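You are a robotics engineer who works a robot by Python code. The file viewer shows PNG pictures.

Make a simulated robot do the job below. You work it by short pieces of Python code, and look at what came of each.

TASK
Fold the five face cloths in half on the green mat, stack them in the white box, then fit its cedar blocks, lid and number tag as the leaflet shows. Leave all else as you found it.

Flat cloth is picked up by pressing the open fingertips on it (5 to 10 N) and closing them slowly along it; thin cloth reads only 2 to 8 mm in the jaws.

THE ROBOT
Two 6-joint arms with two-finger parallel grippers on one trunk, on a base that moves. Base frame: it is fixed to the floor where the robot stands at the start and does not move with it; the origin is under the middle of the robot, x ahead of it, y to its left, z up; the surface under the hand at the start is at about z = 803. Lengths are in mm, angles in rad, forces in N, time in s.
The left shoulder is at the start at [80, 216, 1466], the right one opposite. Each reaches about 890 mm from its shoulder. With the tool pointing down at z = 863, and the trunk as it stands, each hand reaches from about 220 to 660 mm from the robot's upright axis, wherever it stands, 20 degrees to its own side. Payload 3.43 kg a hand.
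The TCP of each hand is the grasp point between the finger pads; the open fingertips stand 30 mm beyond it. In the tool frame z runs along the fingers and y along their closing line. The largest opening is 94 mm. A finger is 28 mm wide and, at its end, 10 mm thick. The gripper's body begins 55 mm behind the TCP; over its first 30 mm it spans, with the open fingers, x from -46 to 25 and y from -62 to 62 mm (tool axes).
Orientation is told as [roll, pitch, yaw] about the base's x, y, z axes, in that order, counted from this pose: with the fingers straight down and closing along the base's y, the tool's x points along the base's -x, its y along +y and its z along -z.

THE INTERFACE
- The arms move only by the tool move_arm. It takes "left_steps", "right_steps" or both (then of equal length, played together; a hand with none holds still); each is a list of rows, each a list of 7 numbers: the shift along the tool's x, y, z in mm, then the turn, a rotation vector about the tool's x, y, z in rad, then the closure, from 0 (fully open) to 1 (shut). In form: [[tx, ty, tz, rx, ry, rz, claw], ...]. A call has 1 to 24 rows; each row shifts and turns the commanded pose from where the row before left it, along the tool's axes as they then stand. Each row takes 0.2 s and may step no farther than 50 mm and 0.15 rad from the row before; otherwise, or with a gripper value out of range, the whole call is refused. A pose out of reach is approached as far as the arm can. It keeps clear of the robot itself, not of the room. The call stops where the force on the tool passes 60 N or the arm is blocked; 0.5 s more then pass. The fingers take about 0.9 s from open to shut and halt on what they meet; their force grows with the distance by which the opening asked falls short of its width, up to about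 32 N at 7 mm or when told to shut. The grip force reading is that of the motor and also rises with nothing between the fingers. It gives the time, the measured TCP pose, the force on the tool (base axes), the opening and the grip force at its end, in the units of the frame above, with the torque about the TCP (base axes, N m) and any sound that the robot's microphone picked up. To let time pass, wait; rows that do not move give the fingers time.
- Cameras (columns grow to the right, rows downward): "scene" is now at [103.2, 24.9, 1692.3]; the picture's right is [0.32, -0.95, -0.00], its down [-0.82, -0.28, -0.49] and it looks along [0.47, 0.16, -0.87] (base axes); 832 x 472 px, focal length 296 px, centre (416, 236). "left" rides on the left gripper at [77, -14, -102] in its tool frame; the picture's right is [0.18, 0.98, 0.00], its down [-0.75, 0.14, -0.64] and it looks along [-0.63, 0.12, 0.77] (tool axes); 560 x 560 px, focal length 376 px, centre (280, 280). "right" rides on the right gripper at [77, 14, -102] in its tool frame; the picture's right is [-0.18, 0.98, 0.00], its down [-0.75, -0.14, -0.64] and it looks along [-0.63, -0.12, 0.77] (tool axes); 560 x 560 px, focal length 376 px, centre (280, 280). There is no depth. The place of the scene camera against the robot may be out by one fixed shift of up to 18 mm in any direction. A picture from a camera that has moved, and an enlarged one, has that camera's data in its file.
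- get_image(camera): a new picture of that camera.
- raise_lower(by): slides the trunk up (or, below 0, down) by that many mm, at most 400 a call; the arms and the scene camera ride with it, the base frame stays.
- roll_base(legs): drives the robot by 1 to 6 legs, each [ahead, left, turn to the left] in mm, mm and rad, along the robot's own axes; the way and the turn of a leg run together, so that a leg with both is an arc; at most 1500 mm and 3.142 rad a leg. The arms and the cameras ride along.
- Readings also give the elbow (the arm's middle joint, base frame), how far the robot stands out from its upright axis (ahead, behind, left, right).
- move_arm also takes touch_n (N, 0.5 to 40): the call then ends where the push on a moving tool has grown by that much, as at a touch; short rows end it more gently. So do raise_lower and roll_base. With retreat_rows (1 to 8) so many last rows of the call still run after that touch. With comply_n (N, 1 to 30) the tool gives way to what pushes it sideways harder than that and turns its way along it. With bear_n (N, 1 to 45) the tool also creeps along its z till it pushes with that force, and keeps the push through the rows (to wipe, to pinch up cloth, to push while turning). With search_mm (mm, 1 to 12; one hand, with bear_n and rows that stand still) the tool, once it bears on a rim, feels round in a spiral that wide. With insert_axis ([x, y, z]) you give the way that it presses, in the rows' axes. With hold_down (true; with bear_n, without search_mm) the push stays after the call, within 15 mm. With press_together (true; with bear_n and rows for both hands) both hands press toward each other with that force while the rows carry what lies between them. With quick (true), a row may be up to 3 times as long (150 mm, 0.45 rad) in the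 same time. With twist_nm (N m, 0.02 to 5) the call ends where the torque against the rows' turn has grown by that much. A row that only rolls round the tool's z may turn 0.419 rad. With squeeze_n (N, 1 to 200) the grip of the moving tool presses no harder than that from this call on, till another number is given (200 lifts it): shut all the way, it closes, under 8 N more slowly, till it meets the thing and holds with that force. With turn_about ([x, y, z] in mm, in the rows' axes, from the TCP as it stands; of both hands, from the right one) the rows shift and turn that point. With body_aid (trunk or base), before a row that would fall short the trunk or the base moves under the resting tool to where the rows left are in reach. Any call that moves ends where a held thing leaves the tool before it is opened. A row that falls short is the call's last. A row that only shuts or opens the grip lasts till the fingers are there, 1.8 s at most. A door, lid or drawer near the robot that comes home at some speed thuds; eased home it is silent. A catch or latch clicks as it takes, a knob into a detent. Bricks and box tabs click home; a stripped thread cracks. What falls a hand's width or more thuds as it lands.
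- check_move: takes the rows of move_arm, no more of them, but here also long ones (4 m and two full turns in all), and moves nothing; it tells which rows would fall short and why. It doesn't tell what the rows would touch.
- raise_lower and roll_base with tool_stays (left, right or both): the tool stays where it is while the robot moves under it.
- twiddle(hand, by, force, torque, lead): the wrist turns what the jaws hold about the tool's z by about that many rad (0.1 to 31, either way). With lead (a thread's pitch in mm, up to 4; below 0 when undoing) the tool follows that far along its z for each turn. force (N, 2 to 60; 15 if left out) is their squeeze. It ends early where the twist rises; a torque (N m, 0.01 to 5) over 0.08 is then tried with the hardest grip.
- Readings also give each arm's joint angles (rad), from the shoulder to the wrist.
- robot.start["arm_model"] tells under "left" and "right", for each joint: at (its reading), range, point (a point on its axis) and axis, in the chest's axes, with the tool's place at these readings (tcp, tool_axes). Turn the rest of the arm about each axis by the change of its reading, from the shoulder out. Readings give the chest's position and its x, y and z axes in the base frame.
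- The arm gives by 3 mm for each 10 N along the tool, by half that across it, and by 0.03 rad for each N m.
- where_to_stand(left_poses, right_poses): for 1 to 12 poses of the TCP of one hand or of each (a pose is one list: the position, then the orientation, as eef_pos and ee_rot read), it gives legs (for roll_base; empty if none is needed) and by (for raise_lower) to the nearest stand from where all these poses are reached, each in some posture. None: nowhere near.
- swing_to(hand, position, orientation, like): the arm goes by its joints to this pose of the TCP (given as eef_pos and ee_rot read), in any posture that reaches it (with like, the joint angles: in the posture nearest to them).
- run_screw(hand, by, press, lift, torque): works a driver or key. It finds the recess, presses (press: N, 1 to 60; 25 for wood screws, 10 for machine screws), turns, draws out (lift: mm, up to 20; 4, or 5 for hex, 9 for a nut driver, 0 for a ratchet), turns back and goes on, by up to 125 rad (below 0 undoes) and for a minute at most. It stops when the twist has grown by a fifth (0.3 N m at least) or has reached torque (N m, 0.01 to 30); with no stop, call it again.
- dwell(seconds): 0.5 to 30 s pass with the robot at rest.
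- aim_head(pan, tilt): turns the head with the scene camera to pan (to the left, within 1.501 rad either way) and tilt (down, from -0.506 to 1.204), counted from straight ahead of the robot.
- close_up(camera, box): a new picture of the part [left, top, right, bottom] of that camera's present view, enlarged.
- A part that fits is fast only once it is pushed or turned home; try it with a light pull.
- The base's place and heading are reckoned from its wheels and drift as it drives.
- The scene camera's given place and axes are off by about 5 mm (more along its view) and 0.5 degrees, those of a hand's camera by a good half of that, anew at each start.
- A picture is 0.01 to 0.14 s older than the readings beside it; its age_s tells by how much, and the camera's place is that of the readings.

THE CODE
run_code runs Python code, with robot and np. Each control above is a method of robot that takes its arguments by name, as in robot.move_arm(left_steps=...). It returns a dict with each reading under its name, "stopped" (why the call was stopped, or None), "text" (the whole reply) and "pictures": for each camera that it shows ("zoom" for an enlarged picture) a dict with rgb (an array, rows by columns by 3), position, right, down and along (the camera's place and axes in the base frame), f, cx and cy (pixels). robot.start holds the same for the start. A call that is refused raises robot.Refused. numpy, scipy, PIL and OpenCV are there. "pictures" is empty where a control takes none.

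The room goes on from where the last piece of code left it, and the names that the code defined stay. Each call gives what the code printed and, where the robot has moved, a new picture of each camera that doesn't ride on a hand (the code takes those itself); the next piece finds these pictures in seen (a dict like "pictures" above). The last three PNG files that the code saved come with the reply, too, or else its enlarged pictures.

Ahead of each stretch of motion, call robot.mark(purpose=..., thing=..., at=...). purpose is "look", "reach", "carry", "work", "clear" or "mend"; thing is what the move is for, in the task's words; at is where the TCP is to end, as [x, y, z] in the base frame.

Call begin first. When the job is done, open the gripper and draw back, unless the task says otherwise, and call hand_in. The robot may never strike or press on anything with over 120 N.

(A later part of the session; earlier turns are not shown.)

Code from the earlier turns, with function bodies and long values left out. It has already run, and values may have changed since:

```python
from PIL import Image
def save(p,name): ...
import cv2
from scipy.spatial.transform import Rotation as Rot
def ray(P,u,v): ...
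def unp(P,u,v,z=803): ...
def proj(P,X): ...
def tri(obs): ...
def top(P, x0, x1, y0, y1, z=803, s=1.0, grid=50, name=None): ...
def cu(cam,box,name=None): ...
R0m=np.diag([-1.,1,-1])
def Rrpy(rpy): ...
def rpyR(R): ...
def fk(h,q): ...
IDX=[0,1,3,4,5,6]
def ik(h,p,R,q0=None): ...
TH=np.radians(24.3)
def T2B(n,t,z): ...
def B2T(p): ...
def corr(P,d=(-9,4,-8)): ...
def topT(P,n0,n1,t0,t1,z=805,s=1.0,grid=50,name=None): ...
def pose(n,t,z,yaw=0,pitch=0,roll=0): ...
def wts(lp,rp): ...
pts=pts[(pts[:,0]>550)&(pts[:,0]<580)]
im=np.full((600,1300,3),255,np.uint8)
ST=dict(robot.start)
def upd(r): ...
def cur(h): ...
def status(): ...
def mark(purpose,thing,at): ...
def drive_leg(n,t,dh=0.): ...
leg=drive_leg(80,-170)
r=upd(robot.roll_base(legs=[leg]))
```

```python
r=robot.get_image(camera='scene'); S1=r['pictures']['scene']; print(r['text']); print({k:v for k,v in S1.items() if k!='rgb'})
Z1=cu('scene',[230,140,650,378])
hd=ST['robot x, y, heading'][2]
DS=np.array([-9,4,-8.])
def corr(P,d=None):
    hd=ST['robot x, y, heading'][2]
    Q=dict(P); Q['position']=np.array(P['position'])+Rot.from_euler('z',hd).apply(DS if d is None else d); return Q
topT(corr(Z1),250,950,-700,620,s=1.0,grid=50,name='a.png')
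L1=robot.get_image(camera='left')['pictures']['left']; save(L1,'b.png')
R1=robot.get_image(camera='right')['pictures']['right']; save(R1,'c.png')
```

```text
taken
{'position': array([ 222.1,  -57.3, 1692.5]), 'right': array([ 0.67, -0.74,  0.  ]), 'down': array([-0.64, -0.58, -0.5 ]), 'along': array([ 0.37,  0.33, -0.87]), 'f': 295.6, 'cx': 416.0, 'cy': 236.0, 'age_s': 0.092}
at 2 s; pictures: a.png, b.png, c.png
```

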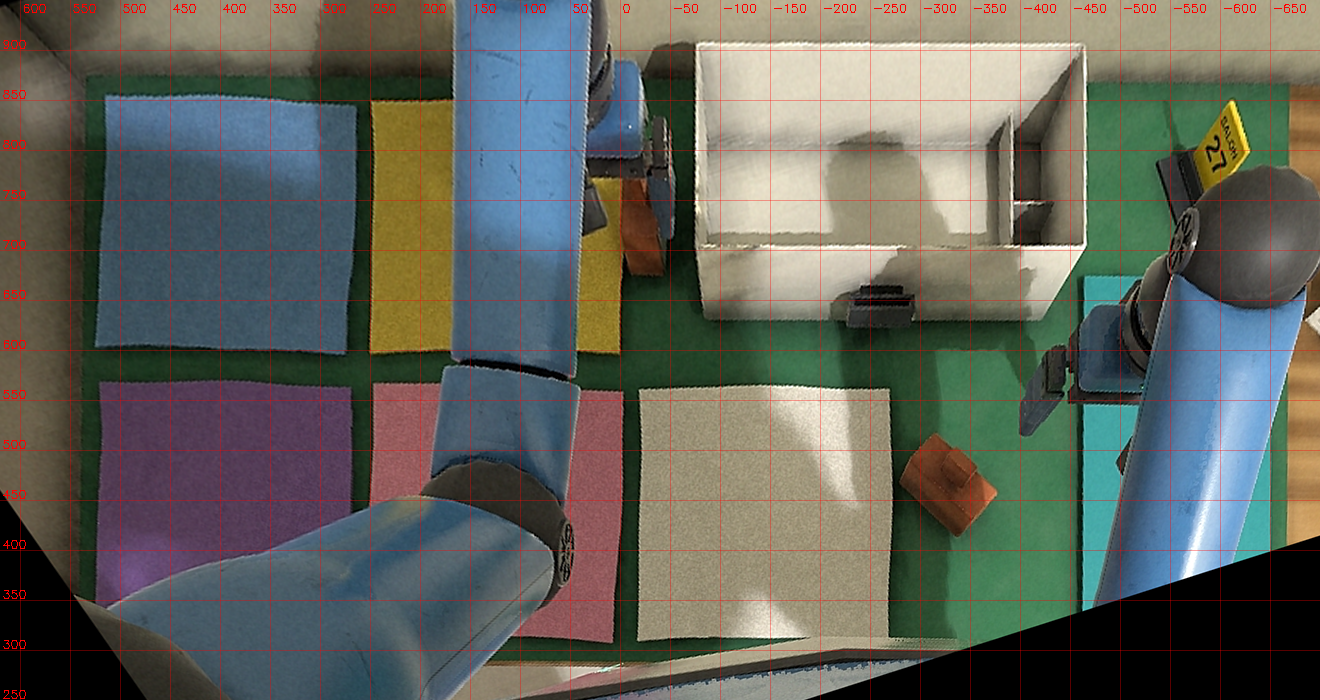

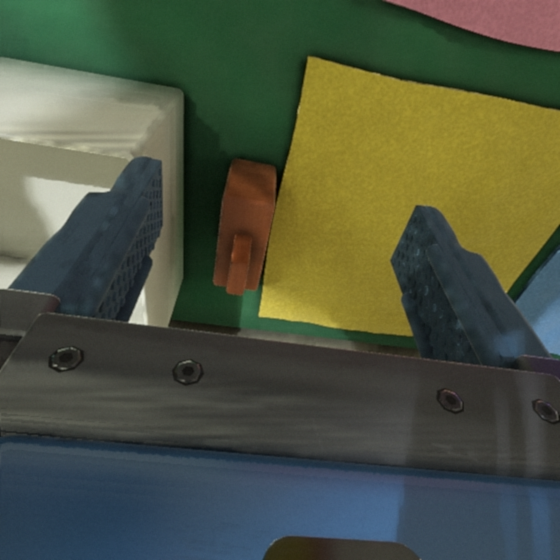

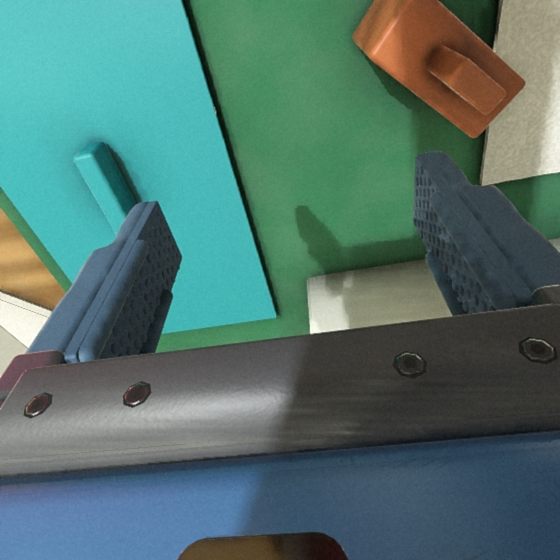

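```python
from scipy.spatial.transform import Slerp
def Rt(yaw=0,lean=0,side=0):
    # yaw about vertical first, then lean (fingers point to +n for lean>0), then side (fingers point to +t for side>0); degrees, table frame
    return Rot.from_euler('x',side,degrees=True).as_matrix()@Rot.from_euler('y',-lean,degrees=True).as_matrix()@Rot.from_euler('z',yaw,degrees=True).as_matrix()@R0m
CL={'left':0.,'right':0.}
def claw(gap): return float(np.clip(1-gap/94.,0,1))
def rows_from(h,poses,start=None):
    p,R=cur(h) if start is None else start; rows=[]
    for q,Q,c in poses:
        rows.append([float(v) for v in list(R.T@(np.array(q,float)-p))+list(Rot.from_matrix(R.T@Q).as_rotvec())+[c]]); p,R=np.array(q,float),Q
    return rows
def spline(h,wps,N=None,step=42,rstep=.13,ease=True,start=None):
    # wps: list of (pos,R or None,claw or None); smooth path from the present pose
    from scipy.interpolate import PchipInterpolator
    p,R=cur(h) if start is None else start
    P=[p];RR=[R];C=[CL[h]]
    for w in wps:
        P.append(np.array(w[0],float)); RR.append(RR[-1] if w[1] is None else w[1]); C.append(C[-1] if len(w)<3 or w[2] is None else w[2])
    P=np.array(P); rot=Rot.from_matrix(np.array(RR))
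    d=[max(np.linalg.norm(P[i+1]-P[i])/step,(rot[i].inv()*rot[i+1]).magnitude()/rstep,.05) for i in range(len(P)-1)]
    s=np.r_[0,np.cumsum(d)]; f=PchipInterpolator(s,P); sl=Slerp(s,rot)
    n=N or max(int(np.ceil(s[-1]))+(1 if ease else 0),1)
    while True:
        w=np.ones(n)
        if ease and n>=3: w[0]=.6;w[-1]=.5
        u=np.clip(np.cumsum(w)/w.sum()*s[-1],0,s[-1])
        out=[(f(x),sl(x).as_matrix(),float(np.interp(x,s,C))) for x in u]
        rw=np.array(rows_from(h,out,(p,R)))
        if np.linalg.norm(rw[:,:3],axis=1).max()<49.5 and np.linalg.norm(rw[:,3:6],axis=1).max()<.149: return out
        n+=1
def plan(left=None,right=None,**kw):
    W={h:w for h,w in(('left',left),('right',right)) if w}
    out={h:spline(h,w,**kw) for h,w in W.items()}
    while len({len(o) for o in out.values()})>1:
        kw['N']=max(len(o) for o in out.values()); out={h:spline(h,w,**kw) for h,w in W.items()}
    return out
def chest_of(p,R,dz=0):
    A=np.array(ST['chest axes']); Rz=Rot.from_euler('z',TH).as_matrix()
    return A@(Rz@p-np.array(ST['chest position'])-[0,0,dz]), A@Rz@R
def iktrace(h,poses,dz=0,q=None,show=True):
    q=np.array(ST[h+'_joint angles']) if q is None else q; A=np.array(ST['chest axes']); worst=0
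    for p,R,*_ in poses:
        q,e=ik(h,*chest_of(np.array(p,float),R,dz),q); pts=fk(h,q)[2]; worst=max(worst,e)
        w=lambda x:B2T(A.T@x+np.array(ST['chest position'])+[0,0,dz]).round()
        if show: print(h,np.round(p),'err %.1f'%e,q[IDX].round(2),'elbow',w(pts[3]),'wrist',w(pts[5]))
    return worst,q
def chk(pl):
    r=robot.check_move(**{h+'_steps':rows_from(h,o) for h,o in pl.items()}); print(r['text']); return r
def run(pl,quiet=False,**kw):
    n=len(next(iter(pl.values())))
    rows={h:rows_from(h,o) for h,o in pl.items()}
    k=int(np.ceil(n/24)); cuts=np.linspace(0,n,k+1).astype(int)
    for a,b in zip(cuts[:-1],cuts[1:]):
        r=upd(robot.move_arm(**{h+'_steps':w[a:b] for h,w in rows.items()},**kw))
        for h in rows: CL[h]=rows[h][b-1][6]
        if r['stopped']: break
    if not quiet:
        known=set(robot.start.keys())
        print('rows',n,{k:v for k,v in r.items() if k not in known}); 
        extra=[l for l in r['text'].split('\n') if l.split(':')[0] not in known]; print(extra)
        status()
    return r
def pics(*cams):
    out=[]
    for c in cams:
        P=robot.get_image(camera=c)['pictures'][c]; save(P,c+'.png'); out.append(P)
    return out
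RL,RR_=Rt(-90),Rt(90)
G=36
pl=plan(left=[((400,-45,930),Rt(-75),claw(G)),((337,-55,862),RL,claw(G))],right=[((360,-270,935),Rt(75),claw(G)),((337,-233,862),RR_,claw(G))])
chk(pl)
iktrace('left',pl['left'][::3]+[((337,-55,833),RL),((420,-55,915),RL),((500,-55,845),RL),((560,-55,880),RL)])
iktrace('right',pl['right'][::3]+[((337,-233,833),RR_),((420,-233,915),RR_),((500,-233,845),RR_),((560,-233,880),RR_)]);
```

```text
every row is in reach
left [619. -13. 998.] err 0.0 [-0.11  0.32  1.58 -0.   -1.9   0.03] elbow [ 310.   27. 1134.] wrist [ 619.  -13. 1203.]
left [561. -21. 990.] err 0.0 [-0.14  0.16  1.78 -0.   -1.94 -0.29] elbow [ 256.   30. 1114.] wrist [ 561.  -21. 1195.]
left [496. -31. 971.] err 0.0 [-0.2  -0.01  1.93 -0.   -1.92 -0.59] elbow [ 193.   39. 1103.] wrist [ 496.  -30. 1176.]
left [426. -41. 943.] err 0.0 [-0.3  -0.2   2.03 -0.   -1.83 -0.86] elbow [ 126.   58. 1103.] wrist [ 426.  -41. 1148.]
left [351. -53. 879.] err 0.0 [-0.46 -0.39  1.97 -0.   -1.58 -1.03] elbow [  69.   95. 1116.] wrist [ 350.  -53. 1084.]
left [337 -55 833] err 0.0 [-0.5  -0.4   1.83 -0.   -1.44 -1.05] elbow [  68.  100. 1117.] wrist [ 337.  -55. 1038.]
left [420 -55 915] err 0.0 [-0.35 -0.22  1.95 -0.   -1.74 -1.2 ] elbow [ 123.   61. 1104.] wrist [ 420.  -55. 1120.]
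left [500 -55 845] err 0.0 [-0.27  0.    1.51 -0.   -1.52 -1.28] elbow [ 198.   35. 1103.] wrist [ 500.  -55. 1050.]
left [560 -55 880] err 0.0 [-0.23  0.16  1.44 -0.   -1.6  -1.32] elbow [ 251.   23. 1114.] wrist [ 560.  -55. 1085.]
right [ 462. -405.  992.] err 0.0 [ 0.05 -0.09  2.07  0.   -1.98 -0.12] elbow [ 157. -385. 1102.] wrist [ 461. -406. 1197.]
right [ 433. -372.  986.] err 0.0 [-0.07 -0.17  2.13  0.   -1.96 -0.37] elbow [ 126. -386. 1103.] wrist [ 433. -372. 1191.]
right [ 404. -333.  972.] err 0.0 [-0.22 -0.25  2.16  0.   -1.91 -0.58] elbow [  98. -396. 1106.] wrist [ 404. -333. 1177.]
right [ 374. -290.  948.] err 0.0 [-0.43 -0.31  2.13  0.   -1.82 -0.74] elbow [  82. -415. 1110.] wrist [ 374. -290. 1153.]
right [ 342. -242.  882.] err 0.0 [-0.67 -0.32  1.94  0.   -1.61 -0.87] elbow [  87. -433. 1111.] wrist [ 342. -242. 1087.]
right [ 337 -233  833] err 0.0 [-0.71 -0.3   1.76  0.   -1.46 -0.88] elbow [  96. -431. 1110.] wrist [ 337. -233. 1038.]
right [ 420 -233  915] err 0.0 [-0.54 -0.13  1.87  0.   -1.74 -1.05] elbow [ 142. -390. 1103.] wrist [ 420. -233. 1120.]
right [ 500 -233  845] err 0.0 [-0.43  0.08  1.42  0.   -1.5  -1.16] elbow [ 212. -359. 1108.] wrist [ 500. -233. 1050.]
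right [ 560 -233  880] err 0.0 [-0.38  0.23  1.34  0.   -1.57 -1.21] elbow [ 262. -344. 1122.] wrist [ 560. -233. 1085.]
at 2 s; pictures: scene
```

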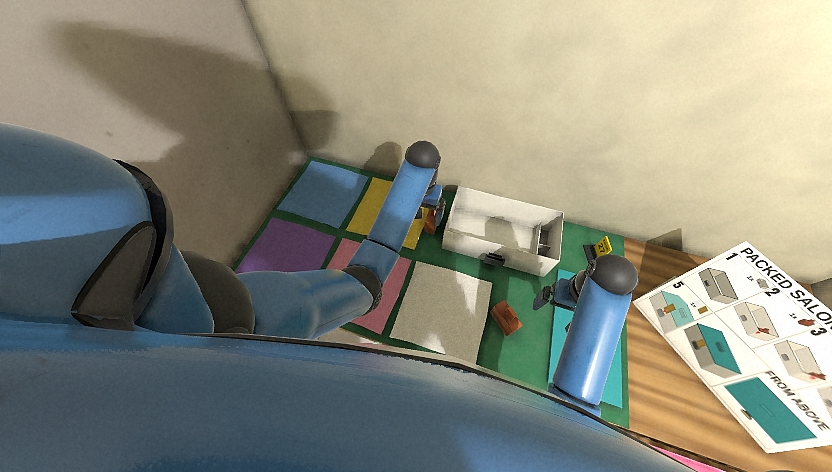

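```python
mark('reach','white face cloth',(337,-55,835))
run(pl); L,R=pics('left','right')
```

```text
rows 14 {"left joints allow a turn about the tool's z of": [1.92, -4.014], "right joints allow a turn about the tool's z of": [3.84, -2.094]}
["left joints allow a turn about the tool's z of: [1.92, -4.014]", "right joints allow a turn about the tool's z of: [3.84, -2.094]"]
left [337.7 -56.7 861.6] [  0.   0. -90.] F [0.1 2.2 1.1] gap 37.0 gf 0.0 q [-0.5  -0.42  0.    1.94  0.   -1.52 -1.05]
right [ 338.7 -234.6  861.3] [ 0.3  0.  90.1] F [1.7 0.9 0.9] gap 37.4 gf 0.0 q [-0.71 -0.31  0.    1.86  0.   -1.56 -0.88]
t 5.2 base [  78.5 -169.8] -0.019 chest z 1465.8 stopped None
at 5 s; pictures: scene, left.png, right.png
```

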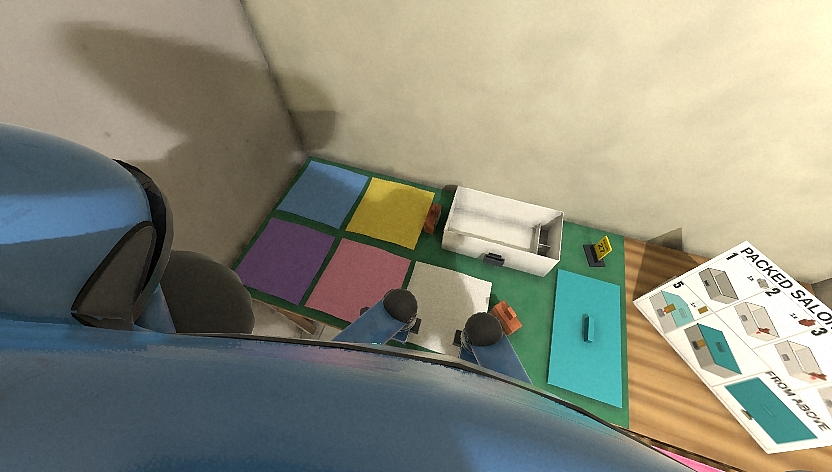

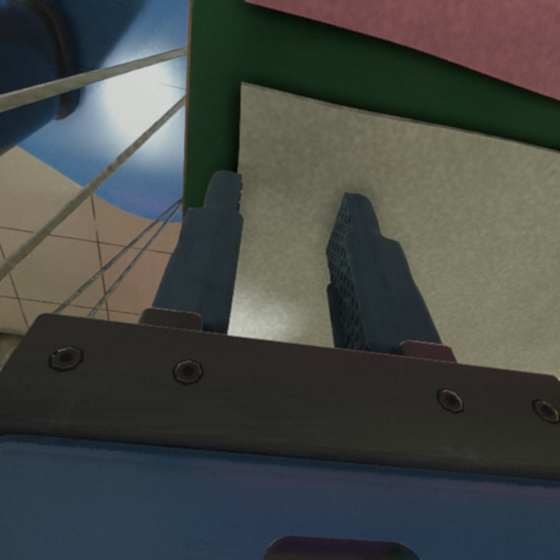

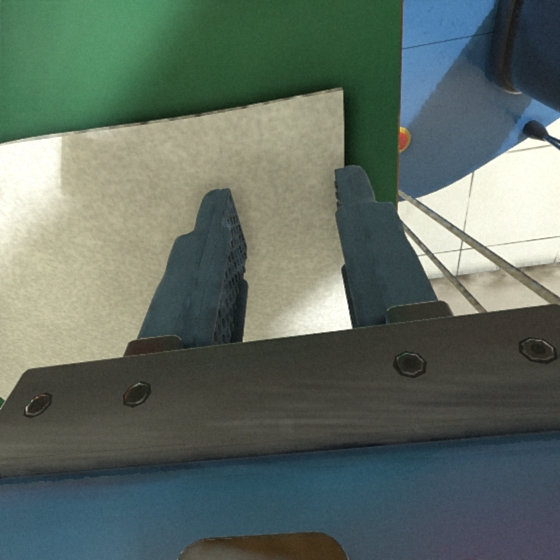

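```python
cu('left',[0,0,340,340],'a.png'); cu('right',[360,0,560,330],'b.png'); cu('scene',[230,260,400,350],'c.png')
print(B2T(unp(L,242,83,806)),B2T(unp(L,239,170,806)),B2T(unp(R,343,88,806)),B2T(unp(R,345,165,806)))
for u,v in [(0,100),(185,52),(0,270),(185,100),(60,310),(180,200),(92,315),(182,203),(100,205),(20,150)]: print((u,v),[B2T(unp(L,u,v,z)).round() for z in (780,300,0)])
print()
for u,v in [(400,190),(560,300),(410,230),(485,310),(404,140),(535,130),(450,185),(520,145)]: print((u,v),[B2T(unp(R,u,v,z)).round() for z in (780,300,0)])
```

```text
[315.92 -16.24 806.  ] [318.73 -50.94 806.  ] [ 307.4  -271.58  806.  ] [ 308.93 -240.85  806.  ]
(0, 100) [array([207., -49., 780.]), array([ -97., -231.,  300.]), array([-288., -345.,    0.])]
(185, 52) [array([290., -15., 780.]), array([ 200., -107.,  300.]), array([ 144., -164.,    0.])]
(0, 270) [array([ 179., -155.,  780.]), array([-200., -613.,  300.]), array([-437., -899.,    0.])]
(185, 100) [array([290., -34., 780.]), array([ 201., -176.,  300.]), array([ 146., -265.,    0.])]
(60, 310) [array([ 209., -185.,  780.]), array([ -91., -721.,  300.]), array([ -278., -1056.,     0.])]
(180, 200) [array([288., -85., 780.]), array([ 196., -362.,  300.]), array([ 138., -535.,    0.])]
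(92, 315) [array([ 230., -186.,  780.]), array([ -15., -724.,  300.]), array([ -169., -1061.,     0.])]
(182, 203) [array([290., -87., 780.]), array([ 200., -368.,  300.]), array([ 144., -543.,    0.])]
(100, 205) [array([246., -96., 780.]), array([  41., -402.,  300.]), array([ -87., -593.,   -0.])]
(20, 150) [array([210., -72., 780.]), array([ -86., -314.,  300.]), array([-272., -465.,    0.])]

(400, 190) [array([ 279., -210.,  780.]), array([156.,  56., 300.]), array([ 80., 223.,   0.])]
(560, 300) [array([ 172., -109.,  780.]), array([-229.,  423.,  300.]), array([-480.,  756.,    0.])]
(410, 230) [array([ 273., -184.,  780.]), array([134., 152., 300.]), array([ 48., 362.,   0.])]
(485, 310) [array([ 220., -108.,  780.]), array([-56., 424., 300.]), array([-229.,  757.,   -0.])]
(404, 140) [array([ 277., -236.,  780.]), array([151., -40., 300.]), array([72., 83.,  0.])]
(535, 130) [array([ 216., -230.,  780.]), array([-71., -15., 300.]), array([-251.,  119.,    0.])]
(450, 185) [array([ 253., -208.,  780.]), array([ 63.,  64., 300.]), array([-56., 233.,   0.])]
(520, 145) [array([ 221., -223.,  780.]), array([-52.,   8., 300.]), array([-222.,  152.,    0.])]
at 5 s; pictures: a.png, b.png, c.png
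```

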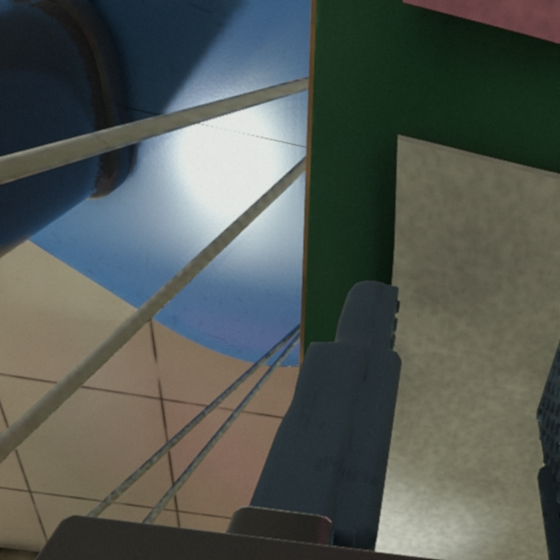

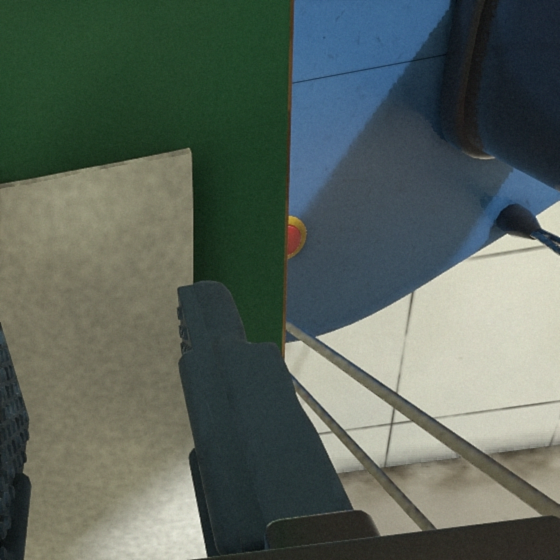

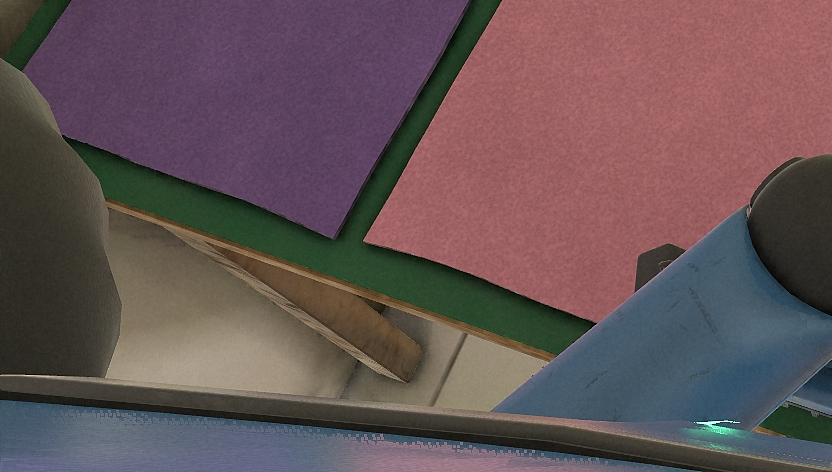

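```python
zl=cu('left',[195,150,395,350],'a.png'); zr=cu('right',[185,145,385,345],'b.png')
def toolpt(h,x,y,z):
    p,R=cur(h); return T2B(*(p+R@np.array([x,y,z])))
for h,z,nm in(('left',zl,'a.png'),('right',zr,'b.png')):
    im=z['rgb'].copy(); g=ST[h+'_finger_gap']/2
    for sy in(-1,1):
        for x,y,zz in[(14,g,30),(-14,g,30),(14,g+10,30),(14,g,0),(-14,g,0)]:
            u,v=proj(z,toolpt(h,x,sy*y,zz)); cv2.circle(im,(int(u),int(v)),3,(255,0,0),-1)
    Image.fromarray(im).save(nm)
```

```text
at 5 s; pictures: a.png, b.png
```

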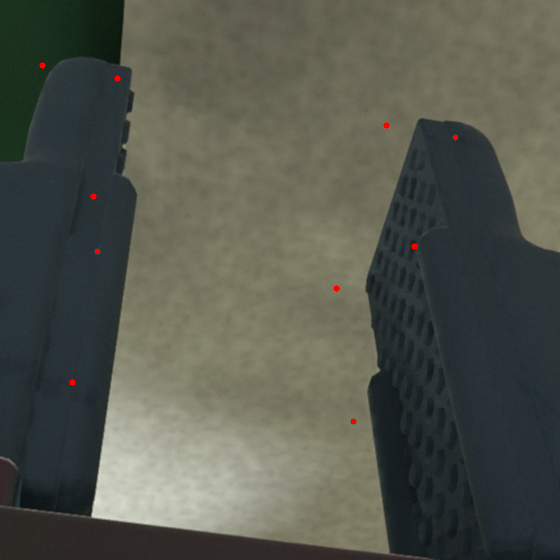

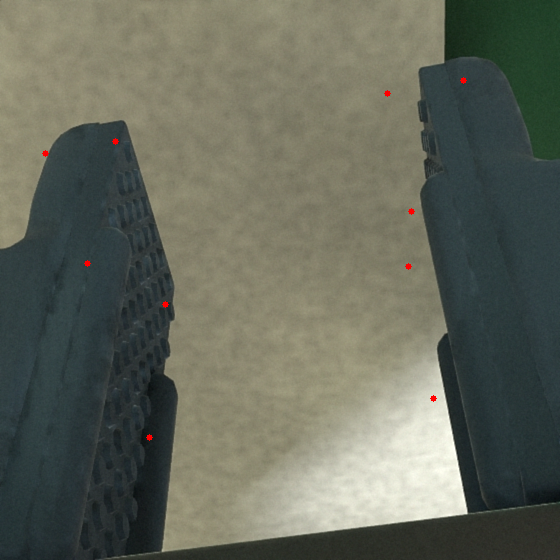

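```python
DH={'left':np.array([0,-3.,0]),'right':np.array([0,-3.,0])}
def corrH(P,h):
    Q=dict(P); Q['position']=np.array(P['position'])+Rrpy(ST[h+'_ee_rot'])@DH[h]; return Q
def pics(*cams):
    out=[]
    for c in cams:
        P=robot.get_image(camera=c)['pictures'][c]; save(P,c+'.png'); out.append(corr(P) if c=='scene' else corrH(P,c))
    return out
run(plan(left=[((338,-56,840),RL)],right=[((335,-233,840),RR_)]),quiet=True)
still=lambda h,n:[[0,0,0,0,0,0,CL[h]]]*n
r=upd(robot.move_arm(left_steps=still('left',4),right_steps=still('right',4),bear_n=7)); print(r['text']); status()
L,R=pics('left','right')
```

```text
t: 7.4
left_eef_pos: [331.3, 87.9, 837.1]
left_ee_rot: [0.002, 0.0, -1.147]
left_ft_force: [-0.9, 0.6, 3.4]
left_mean force: [-1.01, 0.56, 2.07]
left_torque: [-0.04, 0.01, 0.19]
left_finger_gap: 34.3
left_gripper_force: 1.1
left_joint angles: [-0.496, -0.405, 0.0, 1.852, 0.0, -1.445, -1.052]
left_elbow: [22.0, 117.0, 1118.0]
right_eef_pos: [401.0, -74.4, 836.2]
right_ee_rot: [-0.007, -0.003, 1.995]
right_ft_force: [1.9, 0.8, 5.6]
right_mean force: [1.58, 0.94, 3.67]
right_torque: [-0.23, 0.15, 0.01]
right_finger_gap: 34.8
right_gripper_force: 0.1
right_joint angles: [-0.728, -0.311, 0.0, 1.782, -0.002, -1.464, -0.864]
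right_elbow: [267.0, -358.0, 1110.0]
left joints allow a turn about the tool's z of: [1.92, -4.014]
right joints allow a turn about the tool's z of: [3.84, -2.094]
trunk travel left (down, up): [-797.0, 43.0]
robot x, y, heading: [141.4, -122.5, 0.405]
stands out: [310.0, 380.0, 360.0, 380.0]
chest position: [140.9, -123.0, 1465.8]
chest axes: [[0.9202, 0.3914, 0.0004], [-0.3914, 0.9202, 0.0001], [-0.0004, -0.0002, 1.0]]
head pan, tilt: [0.33, 1.052]
left [338.1 -56.2 837.1] [  0.1   0.  -90. ] F [-0.6  0.9  3.4] gap 34.3 gf 1.1 q [-0.5  -0.4   0.    1.85  0.   -1.44 -1.05]
right [ 334.9 -232.8  836.2] [-0.4 -0.2 90. ] F [ 2.1 -0.1  5.6] gap 34.8 gf 0.1 q [-0.73 -0.31  0.    1.78 -0.   -1.46 -0.86]
t 7.4 base [  78.5 -169.8] -0.019 chest z 1465.8 stopped None
at 7 s; pictures: scene, left.png, right.png
```

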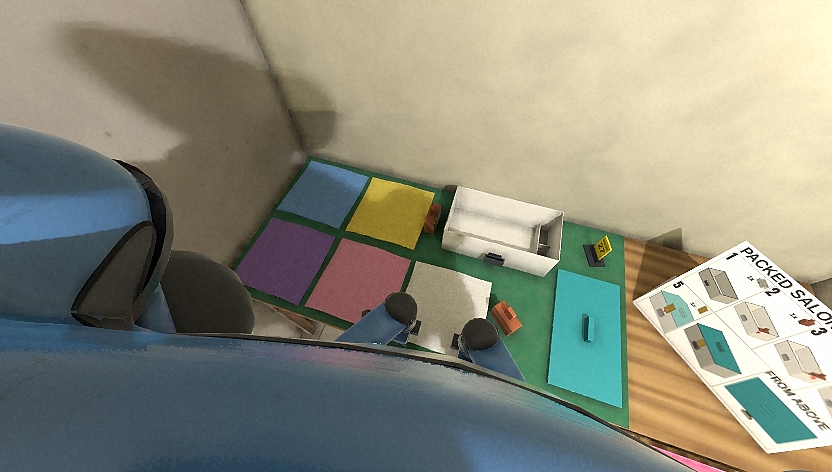

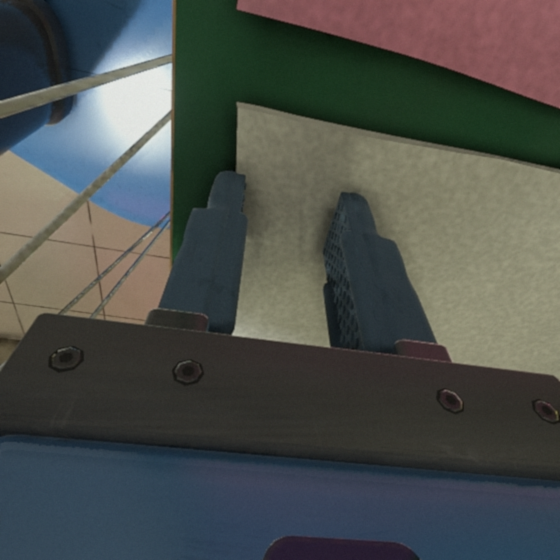

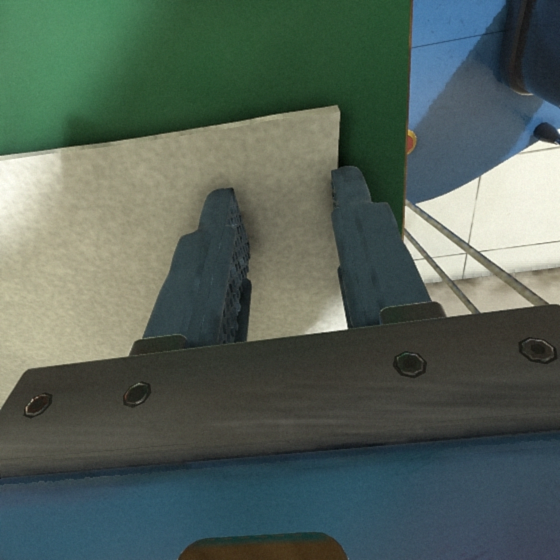

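```python
def closing(h,gaps,pre=2): return still(h,pre)+[[0,0,0,0,0,0,claw(g)] for g in gaps]
gs=[28,21,14,7,0,0]
r=upd(robot.move_arm(left_steps=closing('left',gs,3),right_steps=closing('right',gs,3),bear_n=7)); CL.update(left=1.,right=1.); status()
L,R=pics('left','right')
```

```text
left [339.  -56.7 837.4] [  0.2  -0.1 -89.9] F [-2.6  1.1  1.7] gap 12.1 gf 4.9 q [-0.5  -0.4   0.    1.85  0.   -1.44 -1.05]
right [ 335.7 -232.7  837. ] [-0.2 -0.3 89.9] F [1.5 0.9 2.3] gap 12.1 gf 1.6 q [-0.72 -0.31  0.    1.78  0.   -1.47 -0.87]
t 10.2 base [  78.4 -169.8] -0.019 chest z 1465.6 stopped stopped in row 6 (right hand): the held thing left the tool; the commanded pose is now the measured one
at 10 s; pictures: scene, left.png, right.png
```

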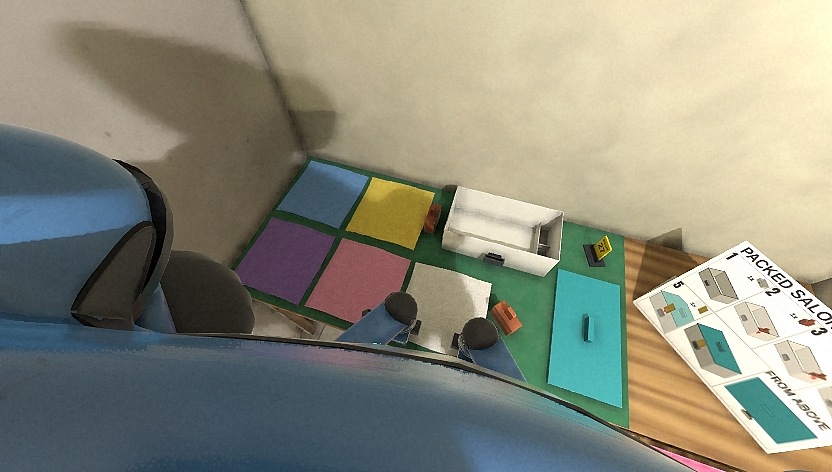

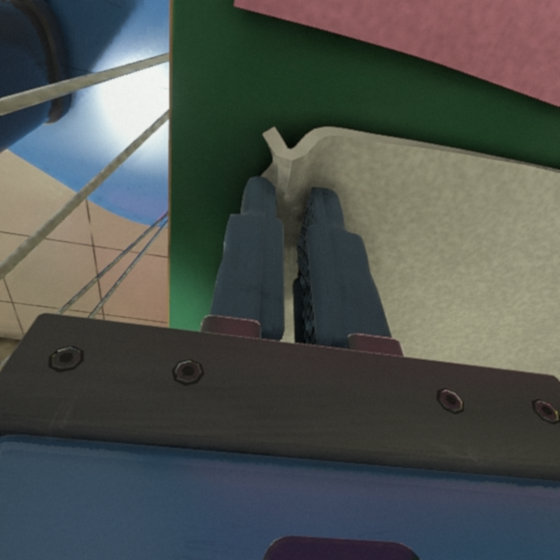

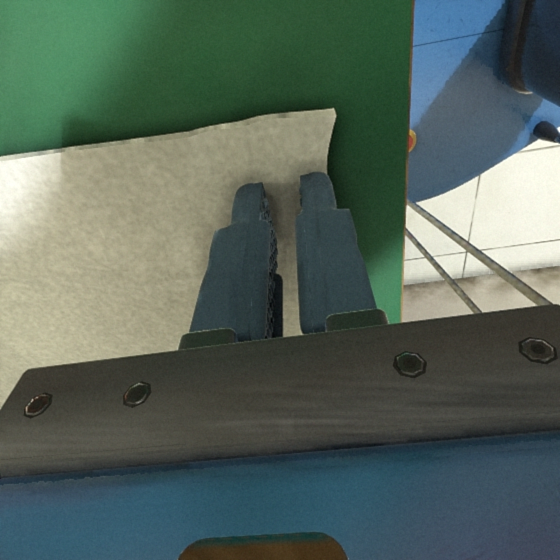

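```python
zl=cu('left',[210,100,370,260],'a.png'); zr=cu('right',[200,90,370,260],'b.png'); cu('scene',[380,255,540,365],'c.png')
print(r['text'])
```

```text
t: 10.2
left_eef_pos: [332.3, 87.8, 837.4]
left_ee_rot: [0.003, -0.002, -1.145]
left_ft_force: [-2.8, -0.1, 1.7]
left_mean force: [-0.97, 1.41, 6.55]
left_torque: [-0.19, -0.26, 0.0]
left_finger_gap: 12.1
left_gripper_force: 4.9
left_joint angles: [-0.496, -0.405, 0.0, 1.854, 0.0, -1.445, -1.052]
left_elbow: [22.0, 117.0, 1118.0]
right_eef_pos: [401.7, -73.9, 837.0]
right_ee_rot: [-0.004, -0.005, 1.993]
right_ft_force: [1.0, 1.4, 2.3]
right_mean force: [1.31, 1.98, 6.84]
right_torque: [-0.22, 0.12, -0.1]
right_finger_gap: 12.1
right_gripper_force: 1.6
right_joint angles: [-0.724, -0.309, 0.0, 1.784, 0.002, -1.47, -0.866]
right_elbow: [267.0, -357.0, 1109.0]
left joints allow a turn about the tool's z of: [1.92, -4.014]
right joints allow a turn about the tool's z of: [3.84, -2.094]
trunk travel left (down, up): [-797.0, 43.0]
robot x, y, heading: [141.3, -122.5, 0.405]
stands out: [310.0, 380.0, 360.0, 380.0]
chest position: [141.1, -122.9, 1465.6]
chest axes: [[0.9202, 0.3915, 0.0002], [-0.3915, 0.9202, 0.0001], [-0.0002, -0.0001, 1.0]]
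head pan, tilt: [0.33, 1.052]
stopped in row 6 (right hand): the held thing left the tool; the commanded pose is now the measured one
at 10 s; pictures: a.png, b.png, c.png
```

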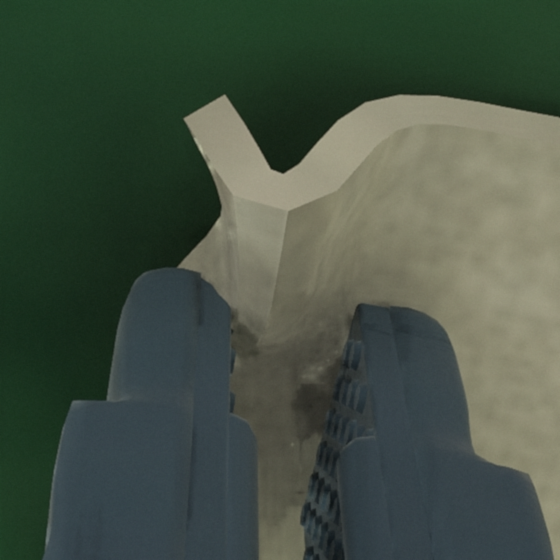

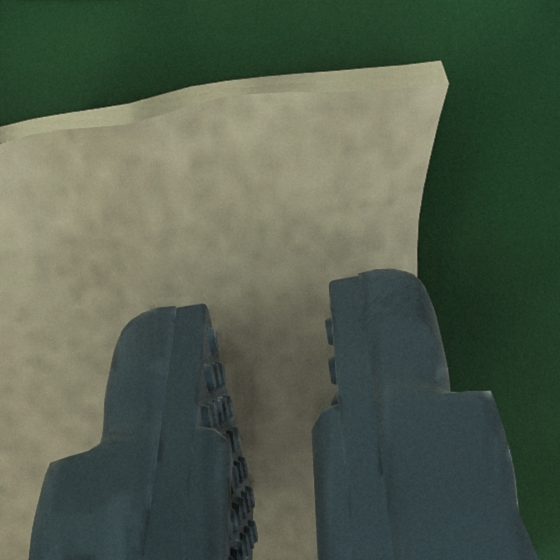

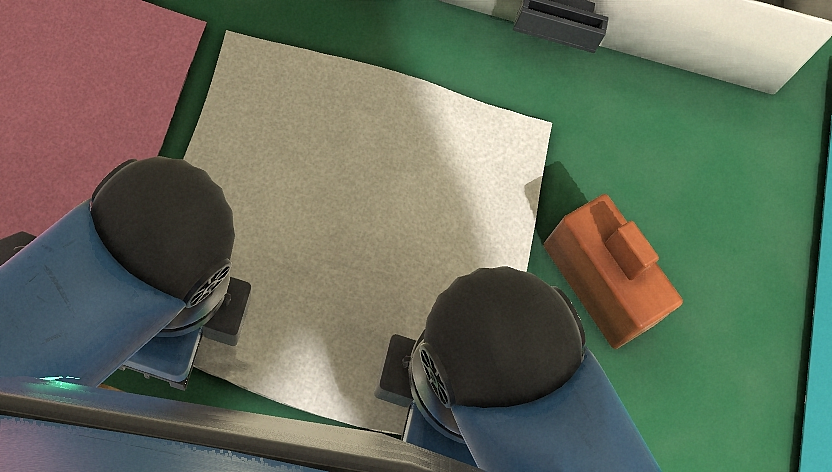

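```python
CL.update(left=claw(14),right=claw(14))
gs=[7,0,0]
r=upd(robot.move_arm(left_steps=closing('left',gs,4),right_steps=closing('right',gs,4),bear_n=9)); CL.update(left=1.,right=1.); status()
zl=cu('left',[200,90,370,260],'a.png'); zr=cu('right',[200,90,370,260],'b.png')
```

```text
left [339.5 -57.4 836.7] [  0.4   0.  -90. ] F [-0.7  0.6  7.7] gap 4.4 gf 18.9 q [-0.5  -0.4   0.    1.85 -0.   -1.44 -1.05]
right [ 335.3 -232.4  836.2] [-0.4 -0.3 89.9] F [0.3 0.5 9.4] gap 5.7 gf 4.0 q [-0.73 -0.31  0.    1.78  0.   -1.46 -0.86]
t 16.9 base [  78.5 -169.8] -0.019 chest z 1465.8 stopped None
at 17 s; pictures: scene, a.png, b.png
```

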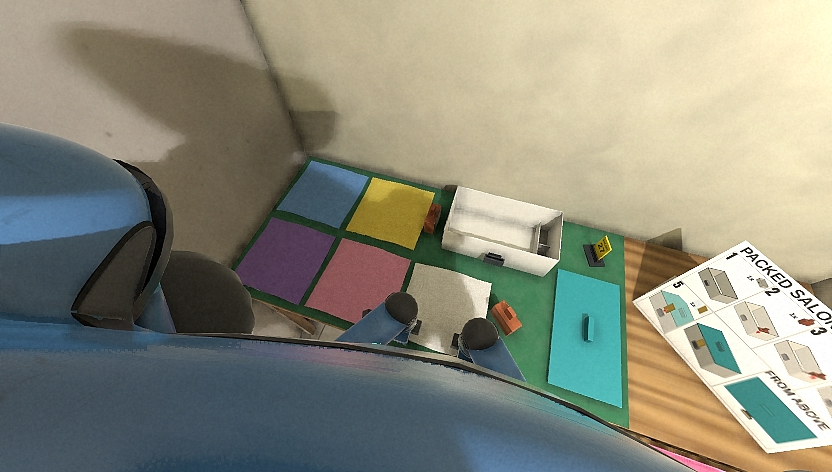

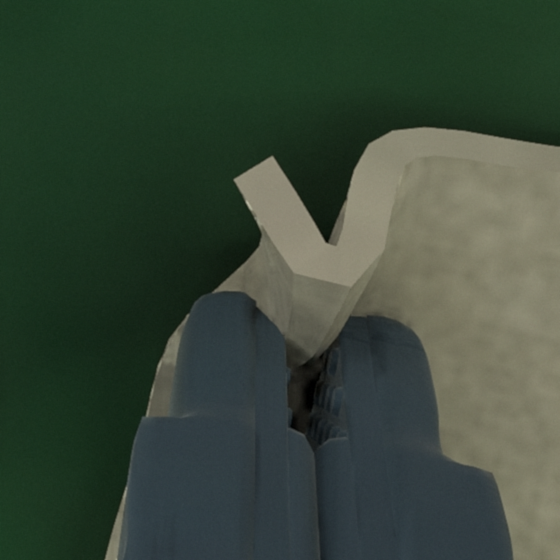

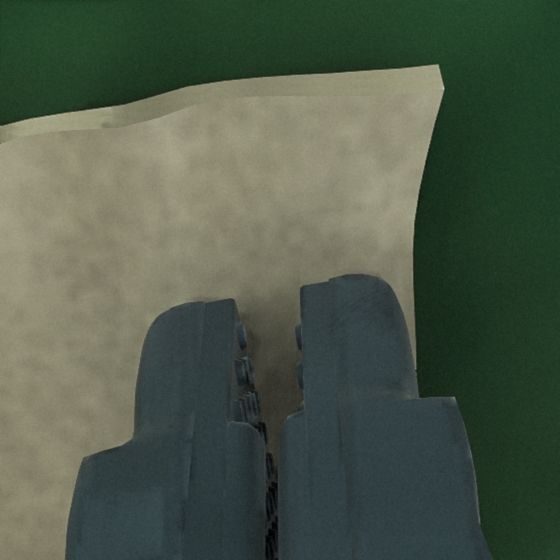

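```python
mark('mend','white face cloth',(346,-233,836))
pl={'left':[((339,-57,842),RL,1.),((339,-57,849),RL,1.),((339,-57,850),RL,1.),((339,-57,850),RL,1.)],
    'right':[((335,-233,843),RR_,1.),((338,-233,849),RR_,claw(30)),((343,-233,849),RR_,claw(60)),((346,-233,847),RR_,claw(60))]}
run(pl)
zl=cu('left',[150,60,430,340],'a.png'); zr=cu('right',[150,60,430,340],'b.png')
```

```text
rows 4 {"left joints allow a turn about the tool's z of": [1.92, -4.014], "right joints allow a turn about the tool's z of": [3.84, -2.094]}
["left joints allow a turn about the tool's z of: [1.92, -4.014]", "right joints allow a turn about the tool's z of: [3.84, -2.094]"]
left [339.1 -56.2 846.8] [ -0.3   0.3 -90. ] F [-1.5  2.7 -0.2] gap 3.5 gf 31.5 q [-0.5  -0.41  0.    1.88 -0.   -1.48 -1.05]
right [ 347.  -232.8  844.8] [ 0.2 -0.2 89.9] F [1.1 0.4 0.3] gap 60.5 gf 0.1 q [-0.69 -0.29  0.    1.79  0.   -1.51 -0.9 ]
t 18.1 base [  78.5 -169.8] -0.019 chest z 1465.7 stopped None
at 18 s; pictures: scene, a.png, b.png
```

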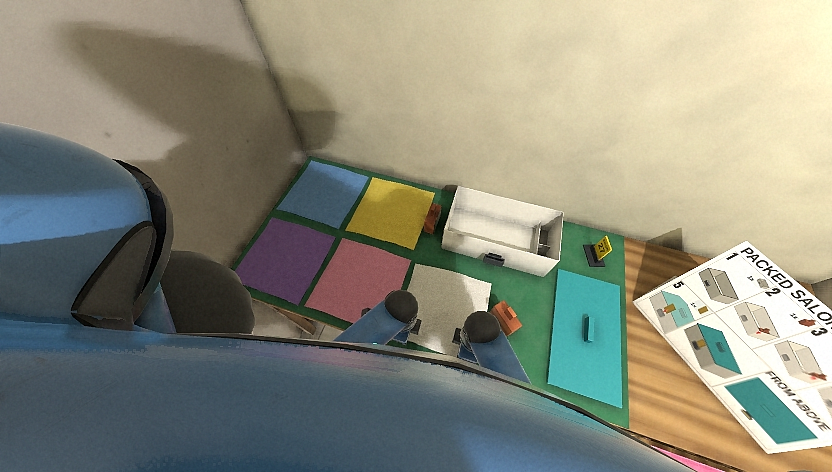

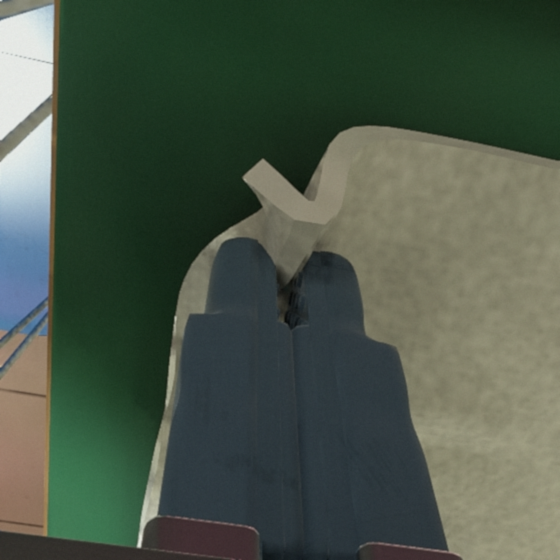

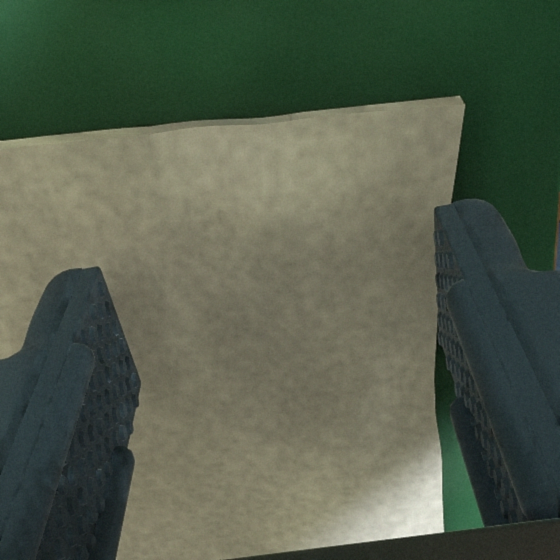

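```python
zr=corrH(zr,'right')
for u,v in [(464,100),(453,200),(436,380),(441,480),(443,530),(0,147),(250,124)]: print(B2T(unp(zr,u,v,807)))
```

```text
[ 307.95 -264.61  807.  ]
[ 310.3  -246.69  807.  ]
[ 315.15 -204.84  807.  ]
[ 315.13 -173.27  807.  ]
[ 315.25 -154.56  807.  ]
[ 390.94 -272.31  807.  ]
[ 345.56 -267.7   807.  ]
at 18 s; pictures: none, as the robot has not moved
```

```python
mark('reach','white face cloth',(348,-233,836))
run(plan(right=[((348,-233,837.5),RR_)]),quiet=True)
gs=[54,48,42,36,30,24,18,12,6,0,0]
r=upd(robot.move_arm(right_steps=closing('right',gs,4),bear_n=8)); CL.update(right=1.); status()
zr=cu('right',[150,60,430,340],'b.png')
```

```text
left [338.8 -56.5 846.5] [ -0.3   0.3 -90. ] F [-1.6  2.6 -0.2] gap 3.5 gf 32.1 q [-0.5  -0.4   0.    1.88 -0.   -1.48 -1.05]
right [ 349.  -232.5  836.2] [ 0.  0. 90.] F [ 3.7 -0.3  7.9] gap 9.9 gf 28.7 q [-0.69 -0.28  0.    1.76 -0.   -1.48 -0.9 ]
t 22.5 base [  78.5 -169.8] -0.019 chest z 1465.8 stopped None
at 23 s; pictures: scene, b.png
```

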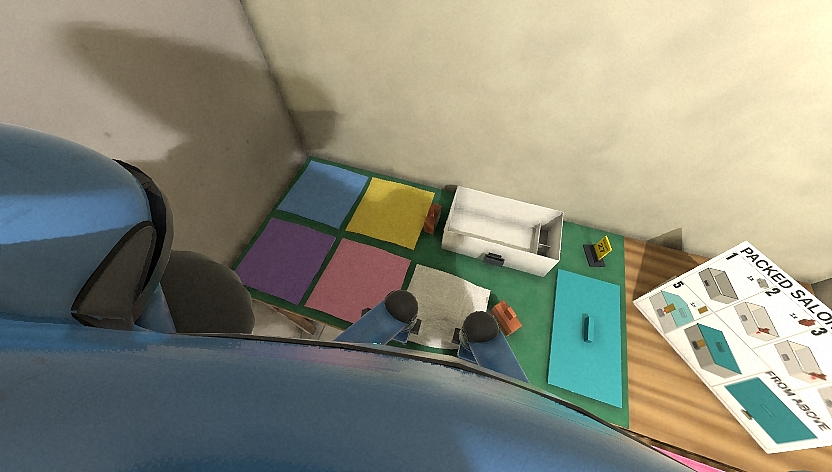

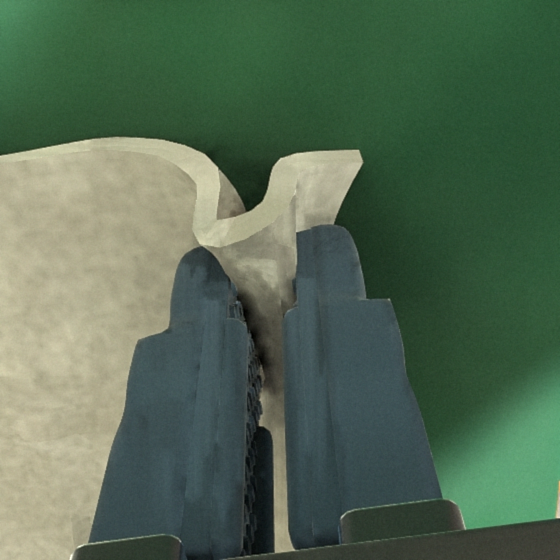

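```python
def toppic(n0,n1,t0,t1,z=807,s=2.5,grid=50,name='a.png'):
    S=corr(robot.get_image(camera='scene')['pictures']['scene'])
    uv=proj(S,np.array([T2B(n,t,z) for n in(n0,n1) for t in(t0,t1)]))
    b=[max(uv[:,0].min()-2,0),max(uv[:,1].min()-2,0),min(uv[:,0].max()+2,832),min(uv[:,1].max()+2,472)]
    Z=corr(cu('scene',b)); topT(Z,n0,n1,t0,t1,z,s,grid,name); return Z
Z=toppic(280,640,-330,50)
```

```text
at 23 s; pictures: a.png
```

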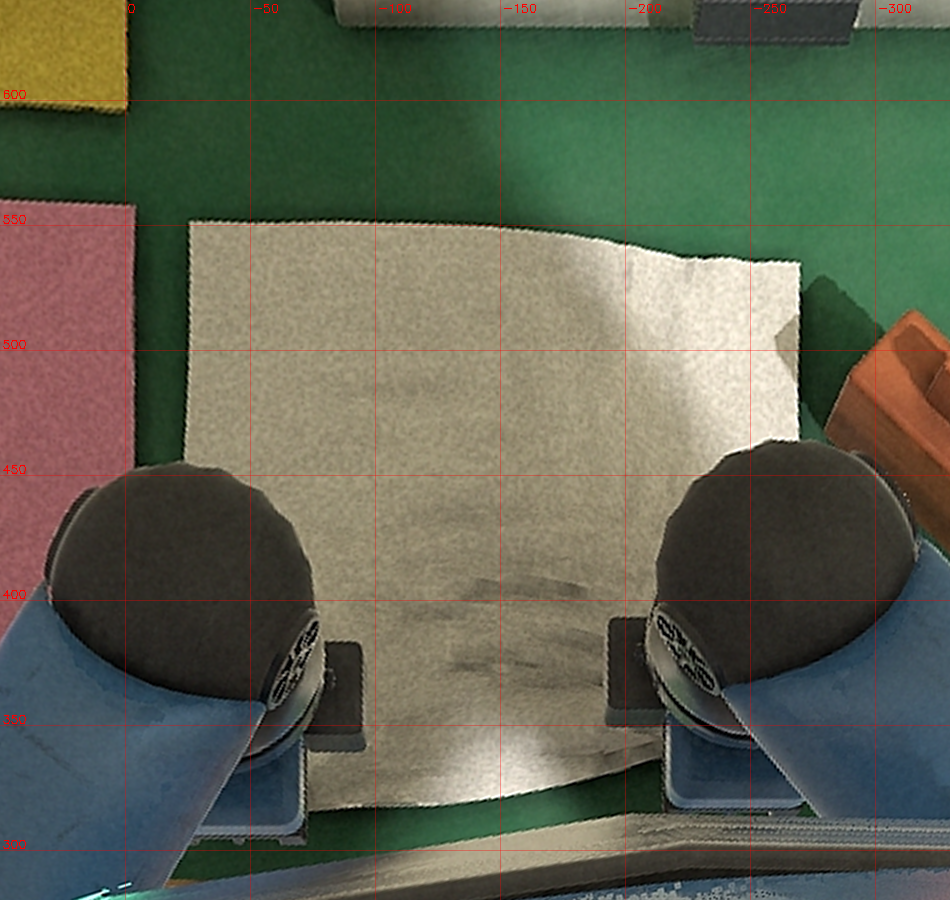

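```python
def arc(h,n1,t1,H,zend,R,N=10):
    p,_=cur(h); out=[]
    for k in range(1,N+1):
        a=np.pi*(k/N); u=(1-np.cos(a))/2; u=.5*u+.5*k/N
        out.append(((p[0]+(n1-p[0])*u,p[1]+(t1-p[1])*k/N,p[2]+(zend-p[2])*u+H*np.sin(a)),R,1.))
    return out
pl={'left':arc('left',504,-60,52,853,RL,12),'right':arc('right',462,-231,44,853,RR_,12)}
mark('work','white face cloth',(504,-60,853))
run(pl); L,R=pics('left','right'); Z=toppic(280,640,-330,50)
```

```text
rows 12 {"left joints allow a turn about the tool's z of": [1.571, -4.189], "right joints allow a turn about the tool's z of": [4.014, -1.92]}
["left joints allow a turn about the tool's z of: [1.571, -4.189]", "right joints allow a turn about the tool's z of: [4.014, -1.92]"]
left [504.7 -59.6 853.7] [  0.2  -0.1 -90. ] F [-1.6  0.4  1.2] gap 3.5 gf 32.1 q [-0.27  0.01  0.    1.54  0.   -1.54 -1.28]
right [ 461.6 -231.9  850.1] [ 0.3  0.2 90. ] F [0.9 1.5 1.7] gap 6.2 gf 16.7 q [-0.49 -0.02  0.    1.56  0.   -1.54 -1.1 ]
t 25.4 base [  78.5 -169.8] -0.019 chest z 1465.8 stopped None
at 25 s; pictures: scene, left.png, right.png, a.png
```

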